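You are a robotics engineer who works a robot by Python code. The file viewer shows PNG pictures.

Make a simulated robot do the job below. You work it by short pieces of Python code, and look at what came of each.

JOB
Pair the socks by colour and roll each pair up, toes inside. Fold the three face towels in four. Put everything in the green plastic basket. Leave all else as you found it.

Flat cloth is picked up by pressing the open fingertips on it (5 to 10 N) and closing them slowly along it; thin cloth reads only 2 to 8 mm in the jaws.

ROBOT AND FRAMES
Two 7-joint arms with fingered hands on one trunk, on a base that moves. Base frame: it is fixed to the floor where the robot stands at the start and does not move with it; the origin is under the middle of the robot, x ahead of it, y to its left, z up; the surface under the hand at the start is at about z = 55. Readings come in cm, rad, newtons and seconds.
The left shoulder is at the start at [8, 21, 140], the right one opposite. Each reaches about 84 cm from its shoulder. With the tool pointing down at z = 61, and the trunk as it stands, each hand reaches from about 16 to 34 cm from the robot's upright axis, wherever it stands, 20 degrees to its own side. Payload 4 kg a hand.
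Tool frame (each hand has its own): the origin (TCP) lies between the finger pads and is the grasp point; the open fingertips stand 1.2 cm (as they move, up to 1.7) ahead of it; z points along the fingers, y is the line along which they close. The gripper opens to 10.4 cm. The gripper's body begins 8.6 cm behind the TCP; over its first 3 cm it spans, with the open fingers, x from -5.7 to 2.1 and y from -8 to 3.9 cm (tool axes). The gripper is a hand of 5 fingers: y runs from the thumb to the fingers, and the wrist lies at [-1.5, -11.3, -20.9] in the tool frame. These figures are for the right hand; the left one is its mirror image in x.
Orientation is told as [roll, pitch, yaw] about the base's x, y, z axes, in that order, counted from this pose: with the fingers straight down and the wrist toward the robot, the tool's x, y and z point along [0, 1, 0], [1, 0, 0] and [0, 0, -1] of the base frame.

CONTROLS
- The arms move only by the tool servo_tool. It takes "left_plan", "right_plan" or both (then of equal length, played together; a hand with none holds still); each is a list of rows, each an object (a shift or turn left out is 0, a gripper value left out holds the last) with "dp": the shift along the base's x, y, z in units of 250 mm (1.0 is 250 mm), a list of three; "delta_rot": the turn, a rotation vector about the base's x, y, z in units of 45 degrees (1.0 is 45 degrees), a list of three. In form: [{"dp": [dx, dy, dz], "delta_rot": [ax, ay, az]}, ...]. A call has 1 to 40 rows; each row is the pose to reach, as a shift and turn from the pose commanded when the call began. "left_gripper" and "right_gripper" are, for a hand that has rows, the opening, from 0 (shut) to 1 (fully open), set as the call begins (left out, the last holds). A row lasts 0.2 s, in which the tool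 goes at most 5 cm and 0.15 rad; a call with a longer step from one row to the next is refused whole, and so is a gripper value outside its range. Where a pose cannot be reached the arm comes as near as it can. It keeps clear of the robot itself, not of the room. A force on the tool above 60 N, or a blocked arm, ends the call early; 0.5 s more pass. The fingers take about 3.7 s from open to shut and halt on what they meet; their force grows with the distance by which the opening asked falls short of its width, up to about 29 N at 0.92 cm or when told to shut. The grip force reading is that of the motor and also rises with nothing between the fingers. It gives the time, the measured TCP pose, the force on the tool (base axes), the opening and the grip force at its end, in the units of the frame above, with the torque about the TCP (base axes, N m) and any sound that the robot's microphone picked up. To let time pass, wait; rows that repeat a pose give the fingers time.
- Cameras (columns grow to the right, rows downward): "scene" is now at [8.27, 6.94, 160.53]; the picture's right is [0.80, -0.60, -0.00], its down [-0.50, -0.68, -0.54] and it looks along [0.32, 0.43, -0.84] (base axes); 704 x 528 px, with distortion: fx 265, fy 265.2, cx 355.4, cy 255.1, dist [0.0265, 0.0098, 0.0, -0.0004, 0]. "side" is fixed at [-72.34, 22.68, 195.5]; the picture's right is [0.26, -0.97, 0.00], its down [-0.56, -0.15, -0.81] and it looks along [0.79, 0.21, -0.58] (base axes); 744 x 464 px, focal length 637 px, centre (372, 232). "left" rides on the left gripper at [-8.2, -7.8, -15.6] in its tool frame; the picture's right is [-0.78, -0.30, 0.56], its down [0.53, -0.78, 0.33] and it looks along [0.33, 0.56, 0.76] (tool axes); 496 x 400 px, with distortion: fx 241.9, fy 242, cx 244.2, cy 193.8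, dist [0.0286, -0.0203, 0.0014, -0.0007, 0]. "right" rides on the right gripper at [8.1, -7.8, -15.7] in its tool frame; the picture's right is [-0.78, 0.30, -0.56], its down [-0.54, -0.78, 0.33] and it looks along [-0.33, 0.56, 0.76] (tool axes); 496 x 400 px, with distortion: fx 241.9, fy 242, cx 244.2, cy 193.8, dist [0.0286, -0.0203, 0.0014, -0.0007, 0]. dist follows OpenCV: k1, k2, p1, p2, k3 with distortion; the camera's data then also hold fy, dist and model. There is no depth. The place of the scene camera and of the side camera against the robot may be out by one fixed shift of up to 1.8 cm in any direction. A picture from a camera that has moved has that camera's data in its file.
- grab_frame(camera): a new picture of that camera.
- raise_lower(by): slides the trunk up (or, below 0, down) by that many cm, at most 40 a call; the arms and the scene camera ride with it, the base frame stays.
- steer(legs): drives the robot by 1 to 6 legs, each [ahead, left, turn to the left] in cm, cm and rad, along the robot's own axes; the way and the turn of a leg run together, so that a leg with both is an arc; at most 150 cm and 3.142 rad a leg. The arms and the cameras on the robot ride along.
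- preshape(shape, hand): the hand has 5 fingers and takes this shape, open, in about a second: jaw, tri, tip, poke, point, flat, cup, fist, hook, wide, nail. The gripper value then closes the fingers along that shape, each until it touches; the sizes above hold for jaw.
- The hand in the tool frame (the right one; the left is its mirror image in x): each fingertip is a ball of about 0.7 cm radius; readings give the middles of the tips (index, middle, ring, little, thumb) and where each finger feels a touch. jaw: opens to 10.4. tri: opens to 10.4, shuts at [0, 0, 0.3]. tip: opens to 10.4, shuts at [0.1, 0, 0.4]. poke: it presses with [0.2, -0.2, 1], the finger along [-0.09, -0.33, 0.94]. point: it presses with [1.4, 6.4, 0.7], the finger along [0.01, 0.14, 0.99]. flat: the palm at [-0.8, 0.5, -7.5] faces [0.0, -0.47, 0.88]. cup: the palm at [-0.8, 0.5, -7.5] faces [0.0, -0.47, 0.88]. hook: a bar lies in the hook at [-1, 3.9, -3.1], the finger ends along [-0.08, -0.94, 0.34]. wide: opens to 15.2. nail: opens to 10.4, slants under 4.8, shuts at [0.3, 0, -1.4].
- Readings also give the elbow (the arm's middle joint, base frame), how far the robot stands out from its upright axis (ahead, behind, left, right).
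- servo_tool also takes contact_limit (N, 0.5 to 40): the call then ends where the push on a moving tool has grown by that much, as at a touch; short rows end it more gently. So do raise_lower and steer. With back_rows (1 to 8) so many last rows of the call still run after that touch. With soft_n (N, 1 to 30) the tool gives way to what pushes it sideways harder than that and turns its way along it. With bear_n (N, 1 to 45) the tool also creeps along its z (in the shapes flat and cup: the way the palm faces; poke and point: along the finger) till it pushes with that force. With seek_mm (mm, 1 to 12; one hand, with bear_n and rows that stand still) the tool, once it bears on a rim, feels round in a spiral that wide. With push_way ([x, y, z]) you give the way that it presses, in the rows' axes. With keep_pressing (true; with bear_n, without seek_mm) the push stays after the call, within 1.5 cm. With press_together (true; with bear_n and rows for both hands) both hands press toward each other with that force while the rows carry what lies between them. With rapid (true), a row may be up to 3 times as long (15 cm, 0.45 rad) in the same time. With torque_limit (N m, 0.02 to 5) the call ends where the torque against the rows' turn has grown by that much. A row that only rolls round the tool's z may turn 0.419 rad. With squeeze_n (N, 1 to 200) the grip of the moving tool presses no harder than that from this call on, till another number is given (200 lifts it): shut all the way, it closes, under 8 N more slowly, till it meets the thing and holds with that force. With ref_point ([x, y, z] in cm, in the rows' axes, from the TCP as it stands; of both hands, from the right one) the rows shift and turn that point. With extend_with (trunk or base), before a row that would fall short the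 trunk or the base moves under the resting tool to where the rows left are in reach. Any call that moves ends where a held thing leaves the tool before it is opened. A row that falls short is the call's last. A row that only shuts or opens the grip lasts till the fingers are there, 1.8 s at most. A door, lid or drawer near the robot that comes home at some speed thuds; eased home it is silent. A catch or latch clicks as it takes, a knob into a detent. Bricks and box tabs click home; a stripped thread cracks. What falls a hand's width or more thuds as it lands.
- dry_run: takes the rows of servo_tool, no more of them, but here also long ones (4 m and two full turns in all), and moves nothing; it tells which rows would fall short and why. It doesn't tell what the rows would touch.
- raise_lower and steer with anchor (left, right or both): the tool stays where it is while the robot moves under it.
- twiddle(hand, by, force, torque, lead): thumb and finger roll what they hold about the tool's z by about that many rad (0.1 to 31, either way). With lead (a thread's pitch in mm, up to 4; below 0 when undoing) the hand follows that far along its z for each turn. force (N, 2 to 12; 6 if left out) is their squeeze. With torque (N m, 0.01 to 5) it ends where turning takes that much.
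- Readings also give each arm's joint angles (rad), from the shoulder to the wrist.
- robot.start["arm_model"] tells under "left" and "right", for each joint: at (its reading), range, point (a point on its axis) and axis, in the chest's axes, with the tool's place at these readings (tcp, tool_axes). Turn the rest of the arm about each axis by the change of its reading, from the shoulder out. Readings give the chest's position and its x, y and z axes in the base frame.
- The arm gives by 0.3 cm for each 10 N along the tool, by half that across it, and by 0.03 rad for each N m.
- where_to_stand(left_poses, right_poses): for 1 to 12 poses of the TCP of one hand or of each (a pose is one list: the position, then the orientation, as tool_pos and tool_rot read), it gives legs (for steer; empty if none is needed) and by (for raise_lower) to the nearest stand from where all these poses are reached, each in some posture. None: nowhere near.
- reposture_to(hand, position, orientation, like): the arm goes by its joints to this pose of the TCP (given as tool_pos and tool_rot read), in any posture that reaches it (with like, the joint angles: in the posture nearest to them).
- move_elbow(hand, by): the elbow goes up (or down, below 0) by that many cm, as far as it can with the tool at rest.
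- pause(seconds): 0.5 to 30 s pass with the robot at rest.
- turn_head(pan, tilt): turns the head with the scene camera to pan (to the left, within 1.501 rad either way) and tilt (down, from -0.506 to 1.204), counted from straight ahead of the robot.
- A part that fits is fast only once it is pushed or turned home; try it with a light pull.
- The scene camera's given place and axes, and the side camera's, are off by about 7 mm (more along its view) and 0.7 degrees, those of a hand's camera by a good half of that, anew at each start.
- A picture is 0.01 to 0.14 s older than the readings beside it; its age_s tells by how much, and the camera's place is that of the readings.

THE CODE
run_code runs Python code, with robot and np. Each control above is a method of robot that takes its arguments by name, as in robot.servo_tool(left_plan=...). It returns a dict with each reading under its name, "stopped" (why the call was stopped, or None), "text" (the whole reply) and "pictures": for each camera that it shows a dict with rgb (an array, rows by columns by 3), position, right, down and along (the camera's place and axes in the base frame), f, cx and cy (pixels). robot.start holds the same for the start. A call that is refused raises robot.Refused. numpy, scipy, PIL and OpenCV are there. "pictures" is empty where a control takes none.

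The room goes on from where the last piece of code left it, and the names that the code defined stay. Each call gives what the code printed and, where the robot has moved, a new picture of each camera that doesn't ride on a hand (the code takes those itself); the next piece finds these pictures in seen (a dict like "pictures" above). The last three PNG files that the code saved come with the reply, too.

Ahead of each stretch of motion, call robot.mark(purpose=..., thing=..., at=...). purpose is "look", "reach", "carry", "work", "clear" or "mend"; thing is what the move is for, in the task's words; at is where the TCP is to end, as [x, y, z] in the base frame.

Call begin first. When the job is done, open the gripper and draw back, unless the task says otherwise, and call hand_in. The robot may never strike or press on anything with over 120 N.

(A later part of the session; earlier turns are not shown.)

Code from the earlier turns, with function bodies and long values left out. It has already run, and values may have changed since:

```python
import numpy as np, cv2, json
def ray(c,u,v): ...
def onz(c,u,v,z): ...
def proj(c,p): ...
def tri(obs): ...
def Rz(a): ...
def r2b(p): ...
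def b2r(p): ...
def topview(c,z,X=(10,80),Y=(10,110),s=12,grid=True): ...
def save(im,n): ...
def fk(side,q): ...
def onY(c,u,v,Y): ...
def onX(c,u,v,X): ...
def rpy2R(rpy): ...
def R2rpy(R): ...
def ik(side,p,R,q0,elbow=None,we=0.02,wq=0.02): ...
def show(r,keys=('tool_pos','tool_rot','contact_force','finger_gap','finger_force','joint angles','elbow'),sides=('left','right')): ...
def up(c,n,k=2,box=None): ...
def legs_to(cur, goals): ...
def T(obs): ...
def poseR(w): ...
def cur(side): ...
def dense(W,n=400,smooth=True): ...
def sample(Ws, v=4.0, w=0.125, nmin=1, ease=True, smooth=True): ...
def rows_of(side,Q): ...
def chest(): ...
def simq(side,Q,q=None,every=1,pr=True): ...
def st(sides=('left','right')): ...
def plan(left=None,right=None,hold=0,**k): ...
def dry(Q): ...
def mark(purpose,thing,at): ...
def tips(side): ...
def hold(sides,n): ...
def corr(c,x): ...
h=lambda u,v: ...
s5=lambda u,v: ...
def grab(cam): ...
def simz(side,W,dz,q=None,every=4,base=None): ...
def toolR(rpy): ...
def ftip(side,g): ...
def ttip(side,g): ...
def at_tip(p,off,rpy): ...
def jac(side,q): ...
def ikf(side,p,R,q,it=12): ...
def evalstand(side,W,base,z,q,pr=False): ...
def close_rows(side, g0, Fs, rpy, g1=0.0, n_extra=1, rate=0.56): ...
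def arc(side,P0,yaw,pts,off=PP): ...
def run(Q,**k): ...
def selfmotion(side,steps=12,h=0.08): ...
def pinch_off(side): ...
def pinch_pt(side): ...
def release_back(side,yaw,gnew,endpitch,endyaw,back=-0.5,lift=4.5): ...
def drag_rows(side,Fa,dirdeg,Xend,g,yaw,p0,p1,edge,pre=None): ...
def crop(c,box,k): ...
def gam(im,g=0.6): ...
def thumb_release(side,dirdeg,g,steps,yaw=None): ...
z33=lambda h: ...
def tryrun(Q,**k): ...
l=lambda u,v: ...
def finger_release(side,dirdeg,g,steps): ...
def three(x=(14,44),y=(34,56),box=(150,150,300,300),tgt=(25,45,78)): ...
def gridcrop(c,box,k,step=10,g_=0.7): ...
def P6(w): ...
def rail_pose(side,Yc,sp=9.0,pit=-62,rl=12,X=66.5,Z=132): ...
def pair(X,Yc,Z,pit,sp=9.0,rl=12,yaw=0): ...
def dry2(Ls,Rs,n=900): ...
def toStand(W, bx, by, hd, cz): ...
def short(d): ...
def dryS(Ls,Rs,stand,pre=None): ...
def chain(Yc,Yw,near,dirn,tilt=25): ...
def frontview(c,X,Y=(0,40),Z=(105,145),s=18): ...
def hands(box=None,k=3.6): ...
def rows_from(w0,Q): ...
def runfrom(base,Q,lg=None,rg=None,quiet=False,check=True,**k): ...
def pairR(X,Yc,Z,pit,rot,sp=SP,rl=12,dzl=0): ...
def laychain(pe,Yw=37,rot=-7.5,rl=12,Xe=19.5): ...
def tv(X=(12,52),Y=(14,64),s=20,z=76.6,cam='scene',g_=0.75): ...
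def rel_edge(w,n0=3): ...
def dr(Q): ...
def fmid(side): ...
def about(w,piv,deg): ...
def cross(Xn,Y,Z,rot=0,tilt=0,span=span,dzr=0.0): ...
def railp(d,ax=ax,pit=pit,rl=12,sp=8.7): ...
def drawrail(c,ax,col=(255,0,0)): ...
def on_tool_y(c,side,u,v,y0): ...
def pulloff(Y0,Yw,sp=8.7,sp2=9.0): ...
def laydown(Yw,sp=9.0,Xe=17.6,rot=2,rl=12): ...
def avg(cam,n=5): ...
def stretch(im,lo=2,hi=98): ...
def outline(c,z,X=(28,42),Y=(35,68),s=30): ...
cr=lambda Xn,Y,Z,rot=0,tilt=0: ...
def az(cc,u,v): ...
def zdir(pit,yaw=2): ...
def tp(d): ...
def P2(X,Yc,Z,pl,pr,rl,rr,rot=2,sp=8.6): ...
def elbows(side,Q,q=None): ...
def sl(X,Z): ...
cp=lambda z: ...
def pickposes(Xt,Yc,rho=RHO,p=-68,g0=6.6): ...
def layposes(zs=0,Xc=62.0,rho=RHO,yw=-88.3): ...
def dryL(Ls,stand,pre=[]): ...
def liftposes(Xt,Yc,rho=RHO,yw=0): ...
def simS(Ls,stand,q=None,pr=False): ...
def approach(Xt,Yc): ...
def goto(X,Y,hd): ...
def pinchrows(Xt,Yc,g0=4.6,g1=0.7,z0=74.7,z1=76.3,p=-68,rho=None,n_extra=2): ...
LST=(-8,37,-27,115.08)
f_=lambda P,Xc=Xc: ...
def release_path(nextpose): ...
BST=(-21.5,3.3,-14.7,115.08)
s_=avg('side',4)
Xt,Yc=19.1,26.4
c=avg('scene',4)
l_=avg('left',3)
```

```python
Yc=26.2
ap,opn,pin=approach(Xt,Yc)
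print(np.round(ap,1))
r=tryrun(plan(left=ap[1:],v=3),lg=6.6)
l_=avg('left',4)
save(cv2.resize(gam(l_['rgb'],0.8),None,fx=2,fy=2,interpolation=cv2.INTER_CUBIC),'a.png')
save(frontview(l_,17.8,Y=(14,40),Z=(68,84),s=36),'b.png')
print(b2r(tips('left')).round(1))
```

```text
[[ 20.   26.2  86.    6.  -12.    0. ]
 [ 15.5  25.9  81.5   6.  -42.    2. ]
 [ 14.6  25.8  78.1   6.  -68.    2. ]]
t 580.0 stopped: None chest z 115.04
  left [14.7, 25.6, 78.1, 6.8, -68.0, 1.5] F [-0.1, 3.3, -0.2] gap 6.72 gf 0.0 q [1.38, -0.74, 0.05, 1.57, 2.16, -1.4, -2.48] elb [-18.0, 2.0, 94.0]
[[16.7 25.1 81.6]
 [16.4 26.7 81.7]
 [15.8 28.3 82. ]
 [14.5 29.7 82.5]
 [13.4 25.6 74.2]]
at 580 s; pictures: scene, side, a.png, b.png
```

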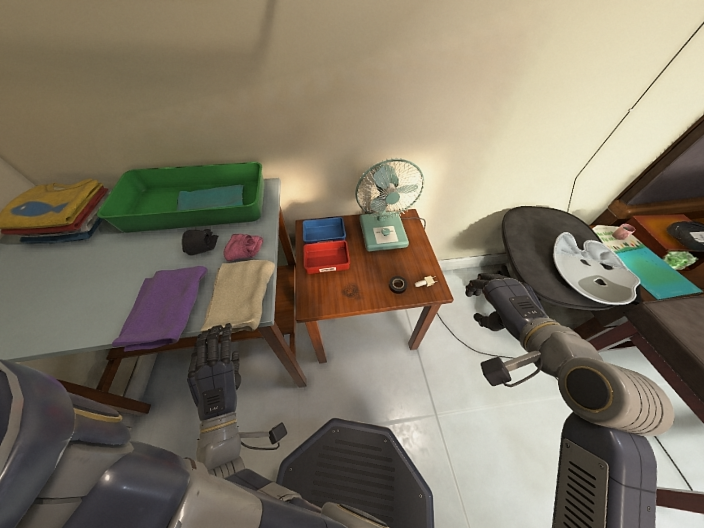

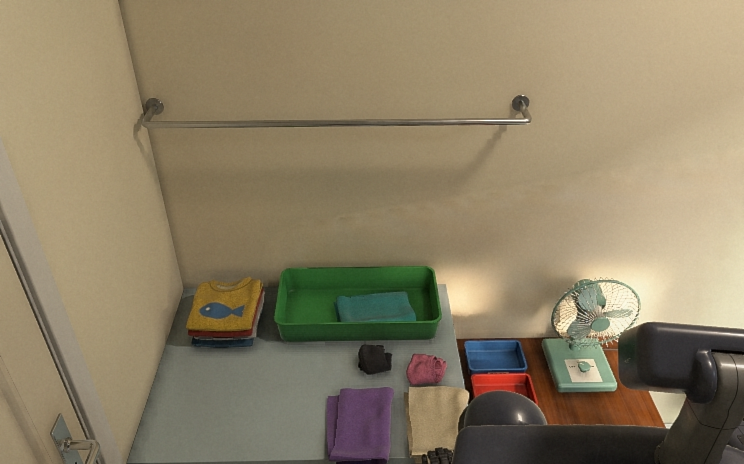

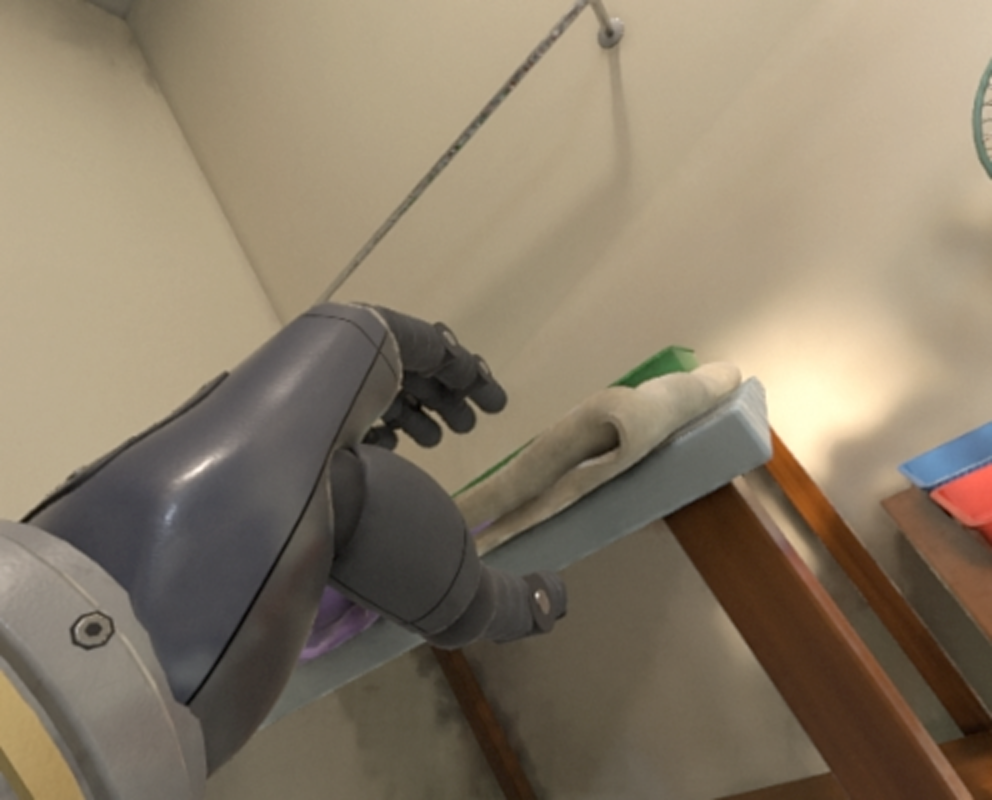

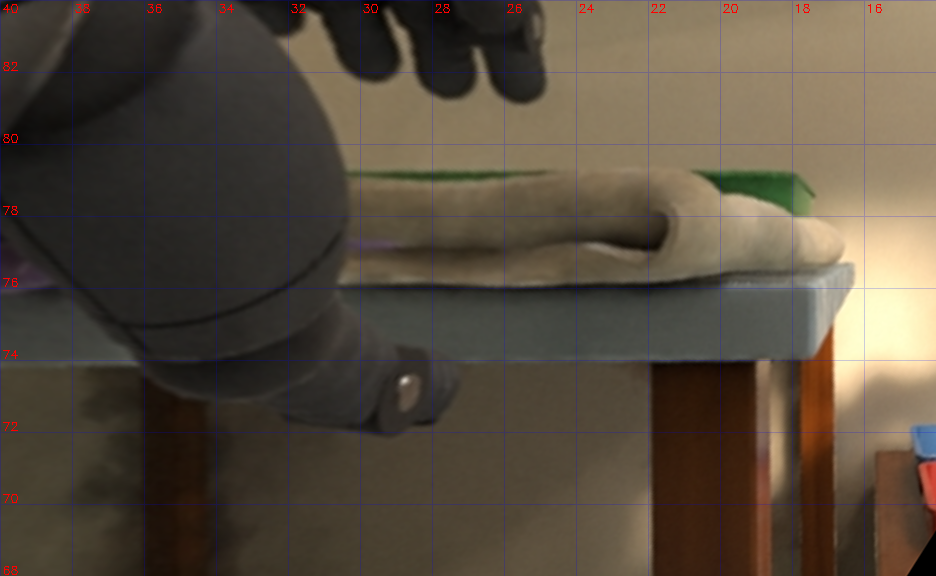

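```python
o_,rows=pinchrows(Xt,Yc)
r=tryrun(plan(left=[o_],v=1.3),lg=4.6)
print(b2r(tips('left')).round(1))
if r is not None and not r['stopped']:
    l0=avg('left',2)
    r=runfrom({'left':o_},{'left':rows},lg=0,squeeze_n=16)
    tp=b2r(tips('left')); print(tp.round(1), np.linalg.norm(tp[0]-tp[4]).round(2))
    l_=avg('left',3)
    save(np.hstack([gam(crop(l0,(170,130,390,330),3.6),0.8),gam(crop(l_,(170,130,390,330),3.6),0.8)]),'a.png')
    print(r['text'][-900:])
```

```text
t 581.5 stopped: None chest z 115.04
  left [19.0, 26.2, 77.6, 5.7, -67.9, 2.0] F [-1.9, 2.5, -0.5] gap 4.57 gf 0.1 q [1.42, -0.66, -0.08, 1.54, 2.13, -1.29, -2.48] elb [-17.0, 4.0, 93.0]
[[20.6 25.8 80.2]
 [20.4 27.4 80.4]
 [19.8 28.9 80.7]
 [18.6 30.3 81.2]
 [18.  26.2 74.7]]
t 585.4 stopped: None chest z 115.04
  left [18.4, 26.2, 77.7, 6.4, -68.1, 1.3] F [-0.6, 2.9, 3.5] gap 0.0 gf 15.7 q [1.42, -0.67, -0.06, 1.54, 2.14, -1.31, -2.48] elb [-17.0, 3.0, 93.0]
[[19.1 26.1 78. ]
 [18.9 27.3 78.1]
 [18.2 29.  77.9]
 [16.7 30.3 78.5]
 [18.2 26.4 76.1]] 2.14
-0.059, 1.539, 2.138, -1.314, -2.48]
left_elbow: [-17.1, -0.9, 92.8]
right_tool_pos: [18.76, -21.89, 88.08]
right_tool_rot: [0.004, -0.415, 0.279]
right_contact_force: [-0.1, -0.3, -1.8]
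right_mean force: [-0.05, -0.34, -1.84]
right_moment: [0.11, -0.12, 0.01]
right_finger_gap: 3.25
right_finger_force: 0.0
right_shape: jaw
right_fingertips: [[0.65, 2.31, 0.43], [-1.06, 2.48, 0.4], [-2.76, 2.33, -0.04], [-4.33, 2.54, -1.18], [0.06, -2.47, 0.34]]
right_joint angles: [-0.251, -0.291, 0.511, 2.323, 0.606, -1.089, -0.449]
right_elbow: [-24.2, -24.5, 86.8]
left joints allow a turn about the tool's z of: [1.396, -1.92]
trunk travel left (down, up): [-52.6, 31.4]
robot x, y, heading: [-21.8, -1.84, -0.002]
stands out: [46.0, 27.0, 37.0, 32.0]
chest position: [-21.79, -1.98, 115.04]
chest axes: [[1.0, -0.0046, -0.0006], [0.0046, 1.0, 0.0007], [0.0006, -0.0007, 1.0]]
head pan, tilt: [0.148, 0.901]
at 585 s; pictures: scene, side, a.png
```

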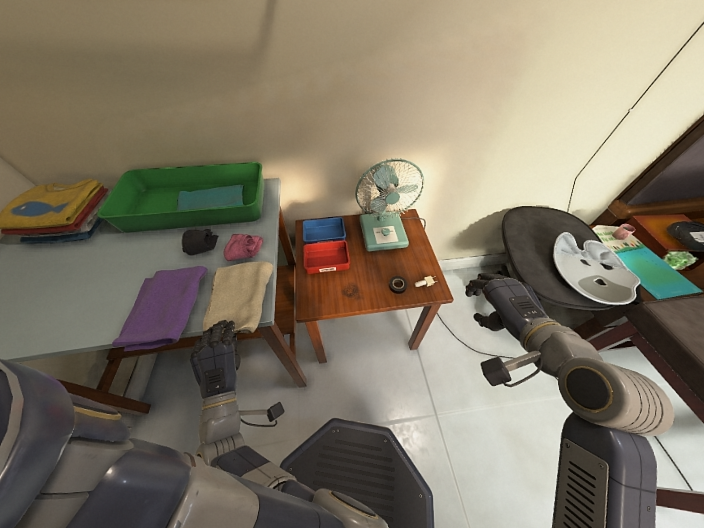

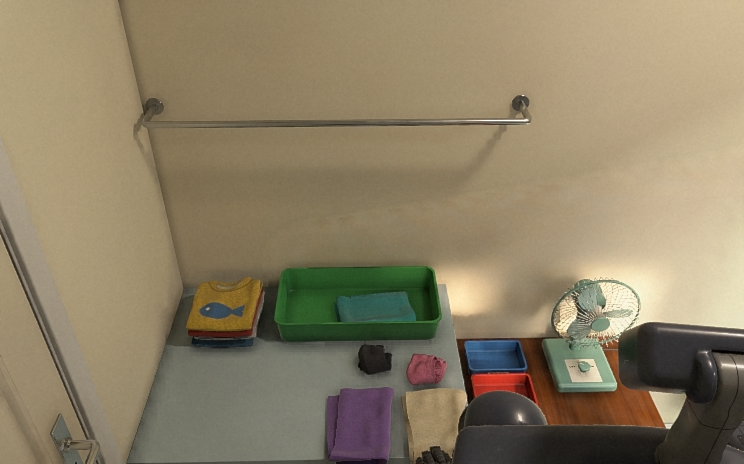

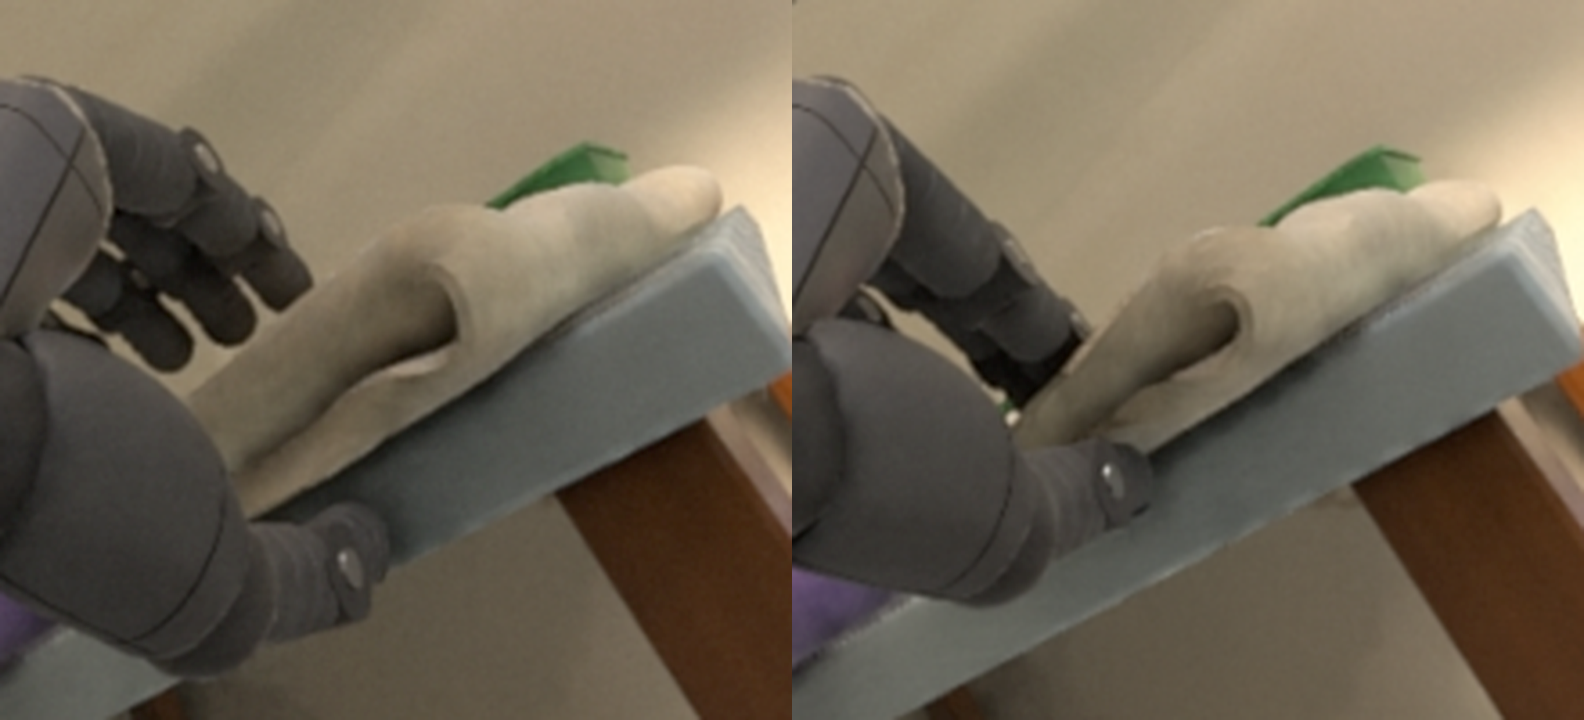

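```python
mark('carry','beige face towel',[62.5,46.9,81])
W=[[Xt-0.4,Yc,80.5,6,-63,2],[Xt+1.2,Yc,86,6,-52,2],[Xt+6,Yc,92.5,6,-38,1],[Xt+11,Yc,96.5,6,-28,0],[Xt+13,Yc,100,6,-23,-2]]
r=tryrun(plan(left=W,v=1.8),lg=0,squeeze_n=16)
tp=b2r(tips('left')); print(tp.round(1), np.linalg.norm(tp[0]-tp[4]).round(2))
l_=avg('left',3); s_=avg('side',3); c=avg('scene',3)
save(cv2.resize(gam(l_['rgb'],0.8),None,fx=2,fy=2,interpolation=cv2.INTER_CUBIC),'a.png')
save(gam(crop(s_,(320,260,540,464),4),0.8),'b.png')
save(gam(crop(c,(60,140,320,380),4),0.8),'c.png')
```

```text
t 589.5 stopped: None chest z 115.06
  left [32.2, 26.3, 99.7, 5.6, -23.0, -1.6] F [-0.2, -1.0, -1.8] gap 0.0 gf 7.5 q [1.3, 0.67, -0.97, 2.25, 0.35, -1.51, 0.31] elb [-1.0, 38.0, 91.0]
[[ 32.6  25.6  99.5]
 [ 32.9  27.4  99.6]
 [ 32.1  29.1  99.9]
 [ 31.8  30.5 101.3]
 [ 30.7  26.3  98.6]] 2.24
at 590 s; pictures: scene, side, a.png, b.png, c.png
```

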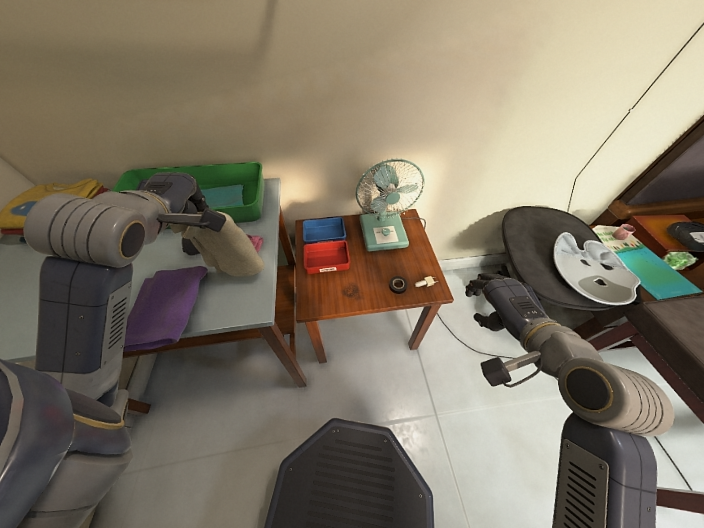

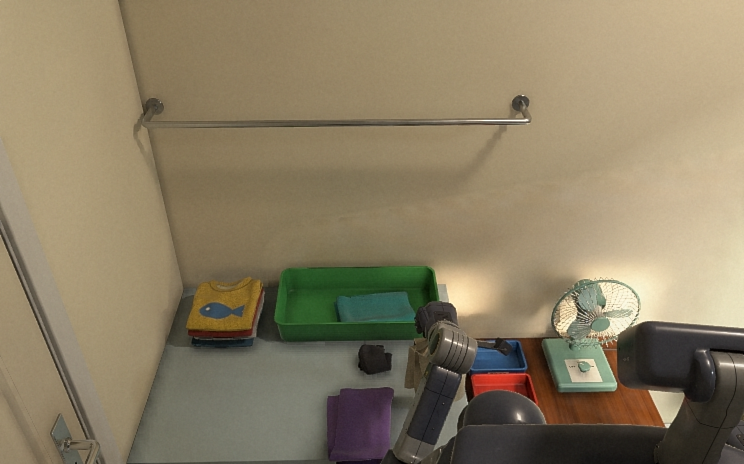

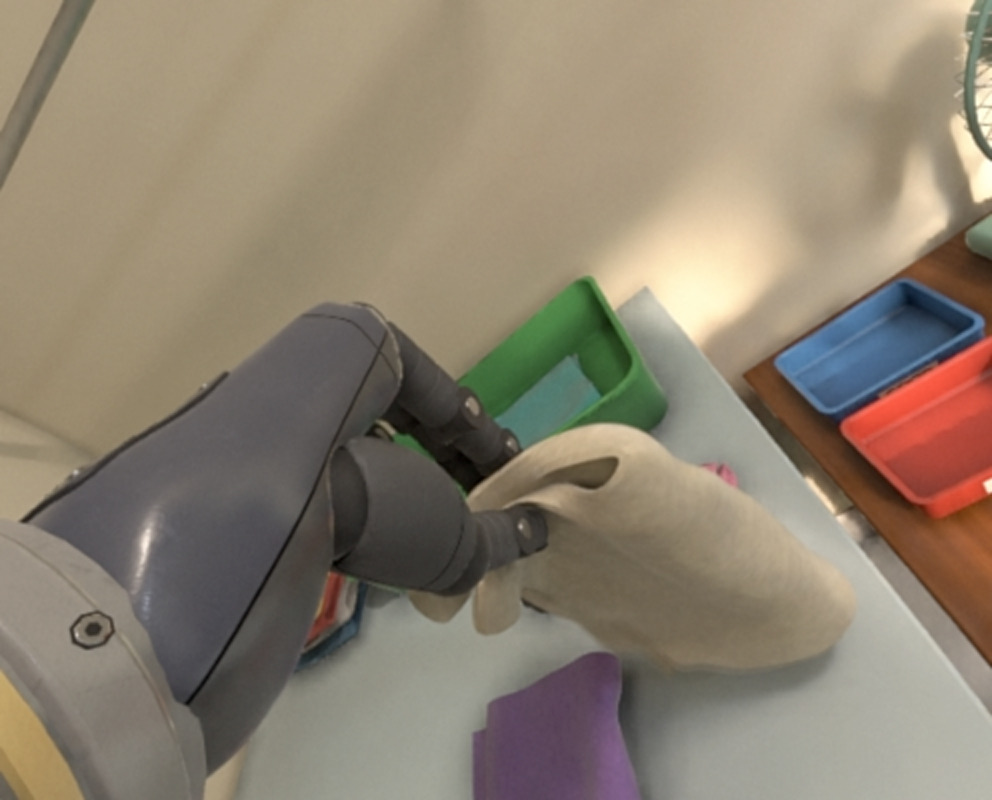

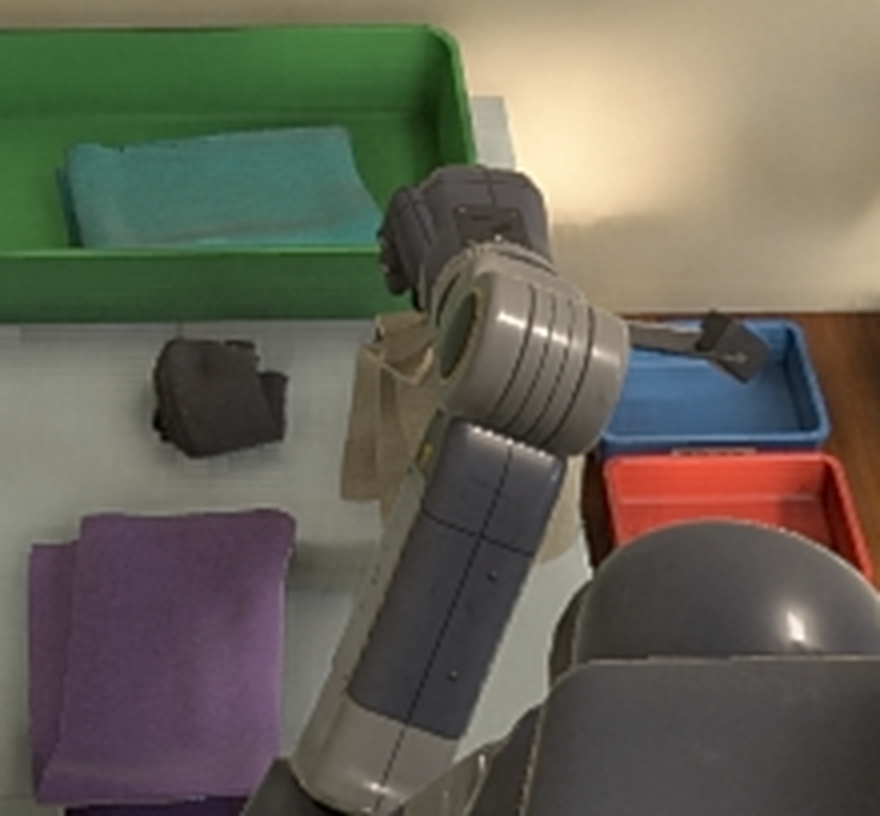

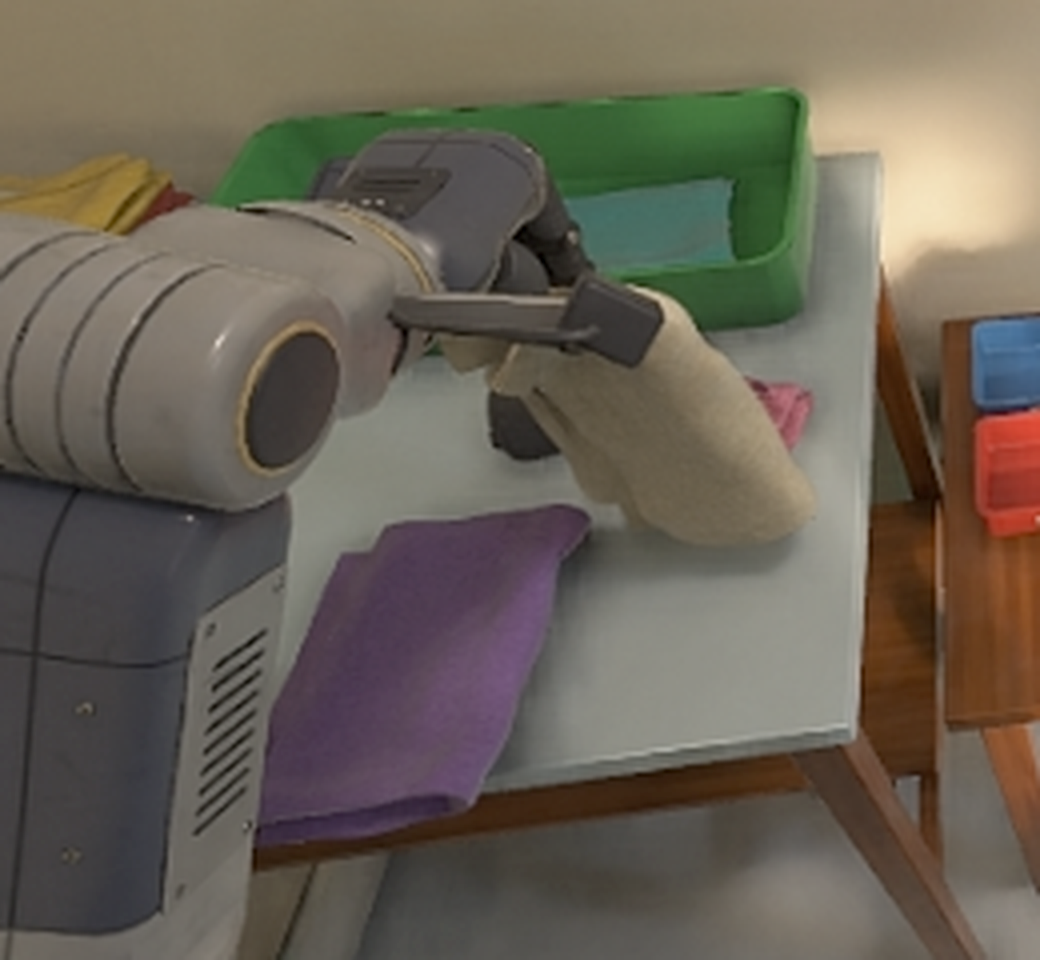

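```python
p1=toStand([[58,36,106.5,6,-24,-58]],*LST)[0]; print(np.round(p1,1))
w0=cur('left'); mid=(w0+np.array(p1))/2; mid[2]=105.2
Q=plan(left=[mid,p1],v=2.5,w=0.1)
el,q=elbows('left',Q['left']); print(el[::2].round(0),q.round(2))
r=tryrun(Q,lg=0,squeeze_n=16)
tp=b2r(tips('left')); print(np.linalg.norm(tp[0]-tp[4]).round(2))
if r is not None and not r['stopped']:
    goto(*LST[:3]); st()
    tp=b2r(tips('left')); print(np.linalg.norm(tp[0]-tp[4]).round(2))
l_=avg('left',3); s_=avg('side',3); c=avg('scene',3)
save(cv2.resize(gam(l_['rgb'],0.8),None,fx=2,fy=2,interpolation=cv2.INTER_CUBIC),'a.png')
save(gam(crop(c,(120,100,400,340),4),0.8),'c.png')
```

```text
[ 43.2  16.6 106.5   6.  -24.  -45.9]
[[  0.  39.  92.]
 [  4.  41.  95.]
 [  6.  41.  97.]
 [  9.  40.  99.]
 [ 10.  40. 100.]] [ 0.96  1.09 -0.72  1.58  1.19 -1.27 -0.34]
t 593.3 stopped: None chest z 115.13
  left [43.1, 16.7, 106.6, 6.3, -24.1, -45.7] F [-1.4, 1.4, -1.2] gap 0.0 gf 6.6 q [0.97, 1.09, -0.73, 1.61, 1.18, -1.27, -0.32] elb [10.0, 40.0, 100.0]
2.13
base [-7.6 36.6  0. ] -27.2 None
t 596.2 stopped: None chest z 115.13
  left [58.0, 36.0, 106.5, 6.2, -24.1, -57.7] F [-2.8, 0.9, -3.3] gap 0.0 gf 7.0 q [0.97, 1.09, -0.73, 1.61, 1.18, -1.27, -0.32] elb [31.0, 65.0, 100.0]
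  right [19.4, 0.8, 88.1, 0.1, -23.7, -10.7] F [0.1, -1.2, 0.3] gap 3.25 gf 0.0 q [-0.25, -0.3, 0.51, 2.32, 0.61, -1.08, -0.45] elb [-20.0, 18.0, 87.0]
2.13
at 597 s; pictures: scene, side, a.png, c.png
```

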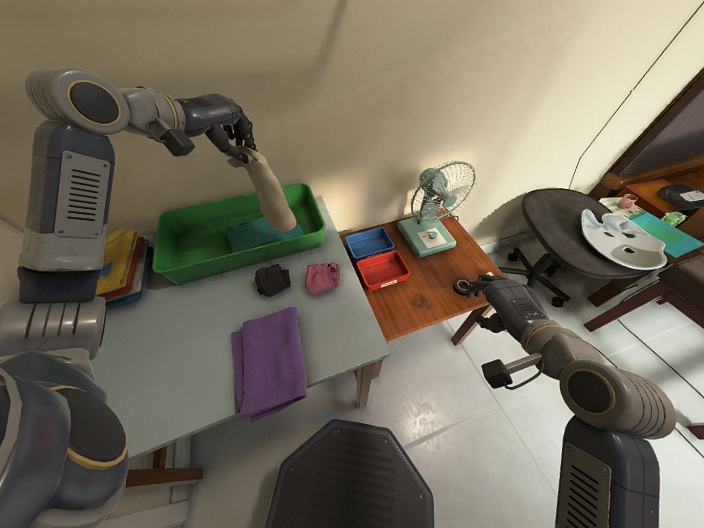

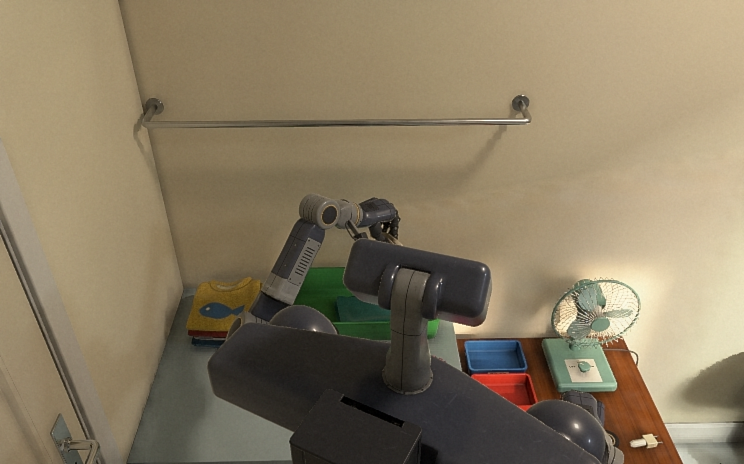

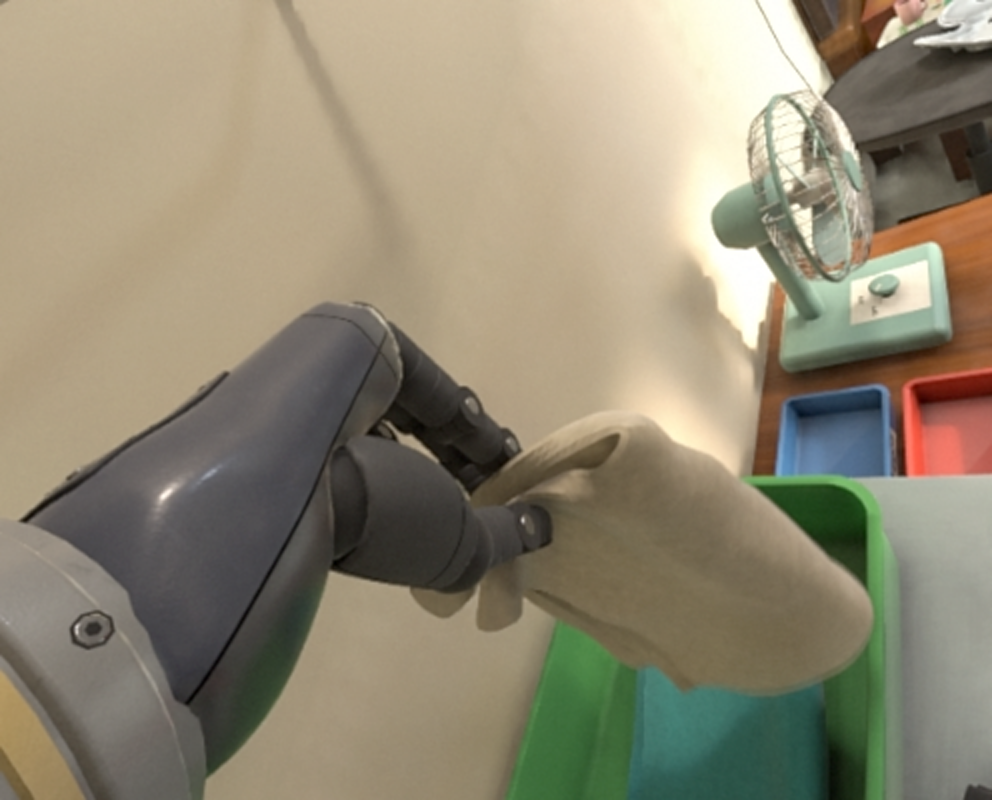

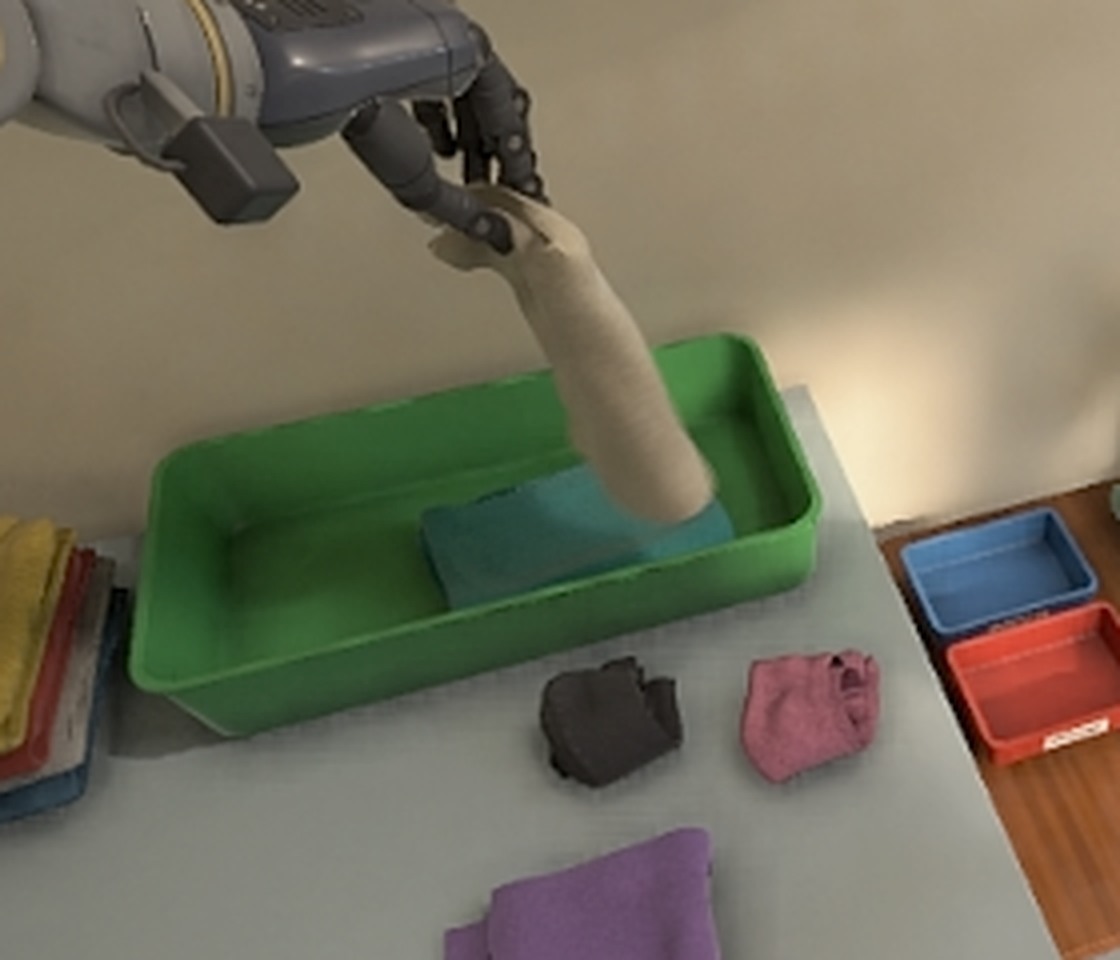

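```python
Xc=62.9
r=tryrun(plan(left=[[61.8,24,105.5,6,-18,-80],[62.5,18.5,100,6,-12,-88.3]],v=2.2,w=0.1),lg=0,squeeze_n=16)
tp=b2r(tips('left')); print(np.linalg.norm(tp[0]-tp[4]).round(2))
l_=avg('left',3); c=avg('scene',3)
save(cv2.resize(gam(l_['rgb'],0.8),None,fx=2,fy=2,interpolation=cv2.INTER_CUBIC),'a.png')
save(gam(crop(c,(140,100,420,340),4),0.8),'c.png')
```

```text
t 601.4 stopped: None chest z 115.11
  left [62.4, 18.4, 100.0, 6.1, -11.9, -88.2] F [-1.0, -0.2, -0.8] gap 0.0 gf 10.7 q [0.38, 1.39, -0.78, 0.67, 1.44, -1.28, -0.99] elb [38.0, 50.0, 108.0]
2.19
at 602 s; pictures: scene, side, a.png, c.png
```

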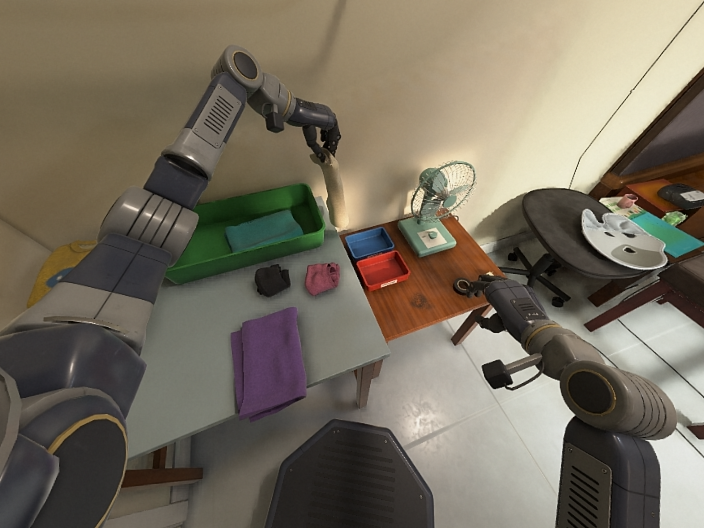

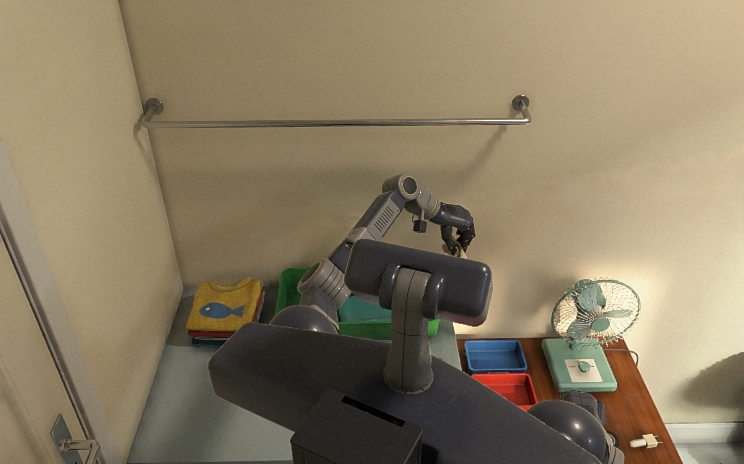

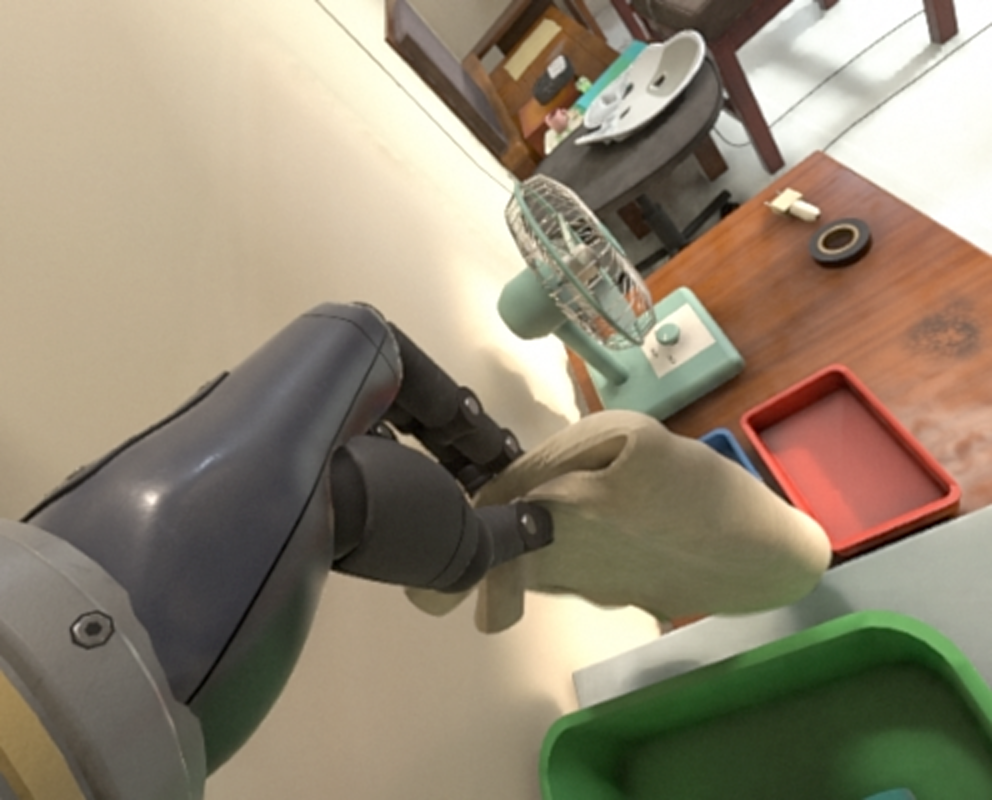

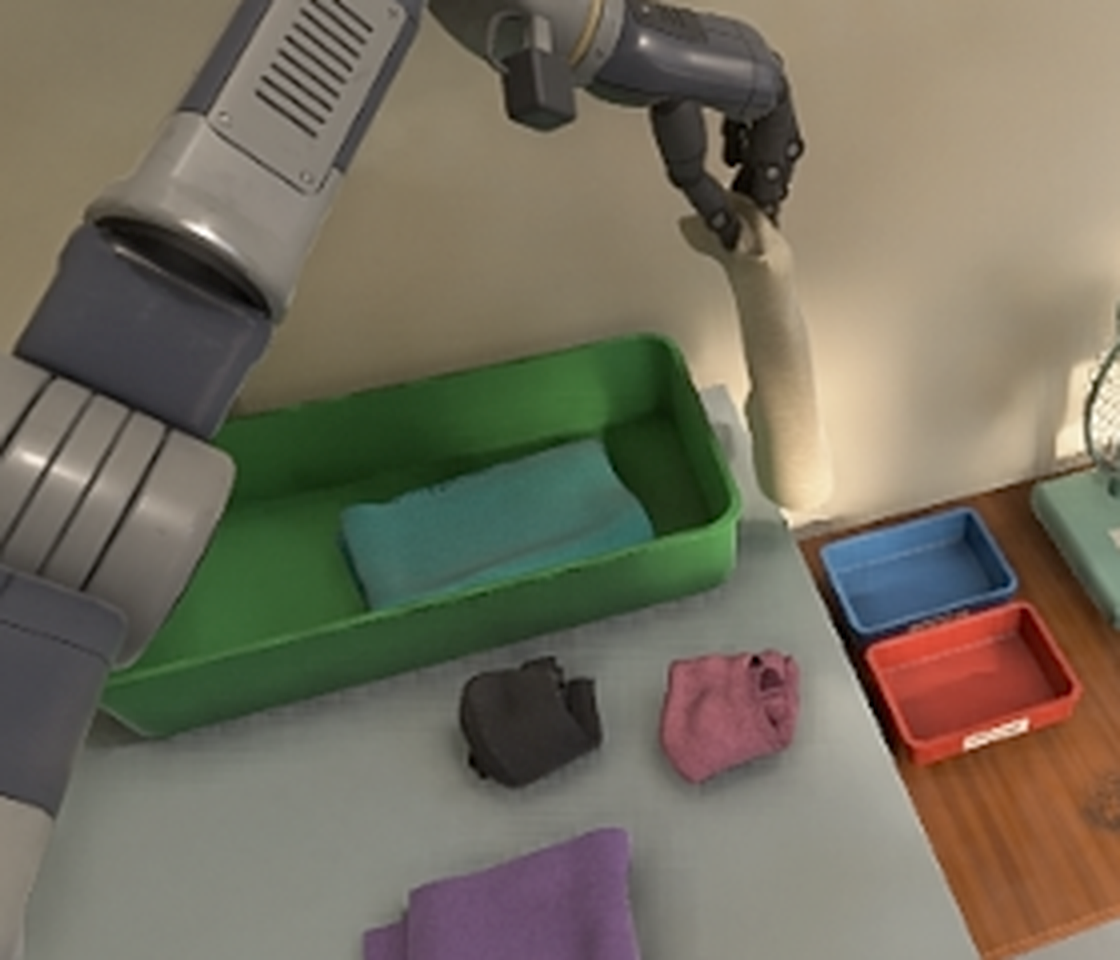

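```python
print(T([(l_,413,278),(c,344.5,224)]))
for z in (80,81,82):
    print(z,[b2r(onz(l_,u,v,z)).round(1) for u,v in ((413,278),(335,310),(375,306))])
print(T([(l_,316,212),(c,333,158)]))
save(frontview(l_,56,Y=(5,35),Z=(76,106),s=20),'b.png')
```

```text
(array([56. , 18. , 80.1]), [0.96, 0.96])
80 [array([55.9, 19. , 80. ]), array([65.9, 19.3, 80. ]), array([61.1, 20.3, 80. ])]
81 [array([55.8, 19.3, 81. ]), array([65.5, 19.6, 81. ]), array([60.8, 20.6, 81. ])]
82 [array([55.7, 19.5, 82. ]), array([65.1, 19.9, 82. ]), array([60.6, 20.8, 82. ])]
(array([ 56.5,  19.4, 101.2]), [0.45, 0.45])
at 602 s; pictures: b.png
```

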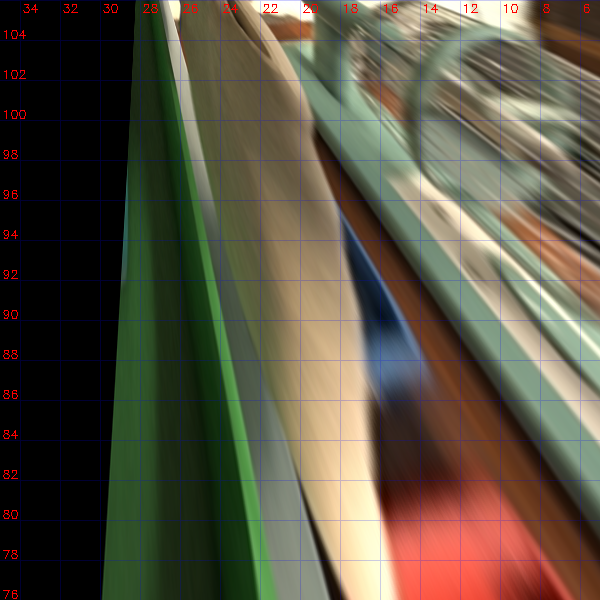

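```python
P1=[(22.5,98,-16),(28,95.8,-22),(33,93,-28),(36.5,90.2,-32)]
r=tryrun(plan(left=f_(P1,63.0),v=1.7),lg=0,squeeze_n=16)
tp=b2r(tips('left')); print(np.linalg.norm(tp[0]-tp[4]).round(2))
l_=avg('left',3); c=avg('scene',3)
save(cv2.resize(gam(l_['rgb'],0.8),None,fx=2,fy=2,interpolation=cv2.INTER_CUBIC),'a.png')
save(gam(crop(c,(140,100,420,340),4),0.8),'c.png')
```

```text
t 607.4 stopped: None chest z 115.05
  left [63.0, 36.5, 90.2, 5.9, -32.0, -88.3] F [-2.1, -1.2, -0.4] gap 0.0 gf 7.0 q [0.77, 1.02, -0.56, 0.73, 1.66, -1.43, -1.52] elb [32.0, 60.0, 98.0]
2.08
at 607 s; pictures: scene, side, a.png, c.png
```

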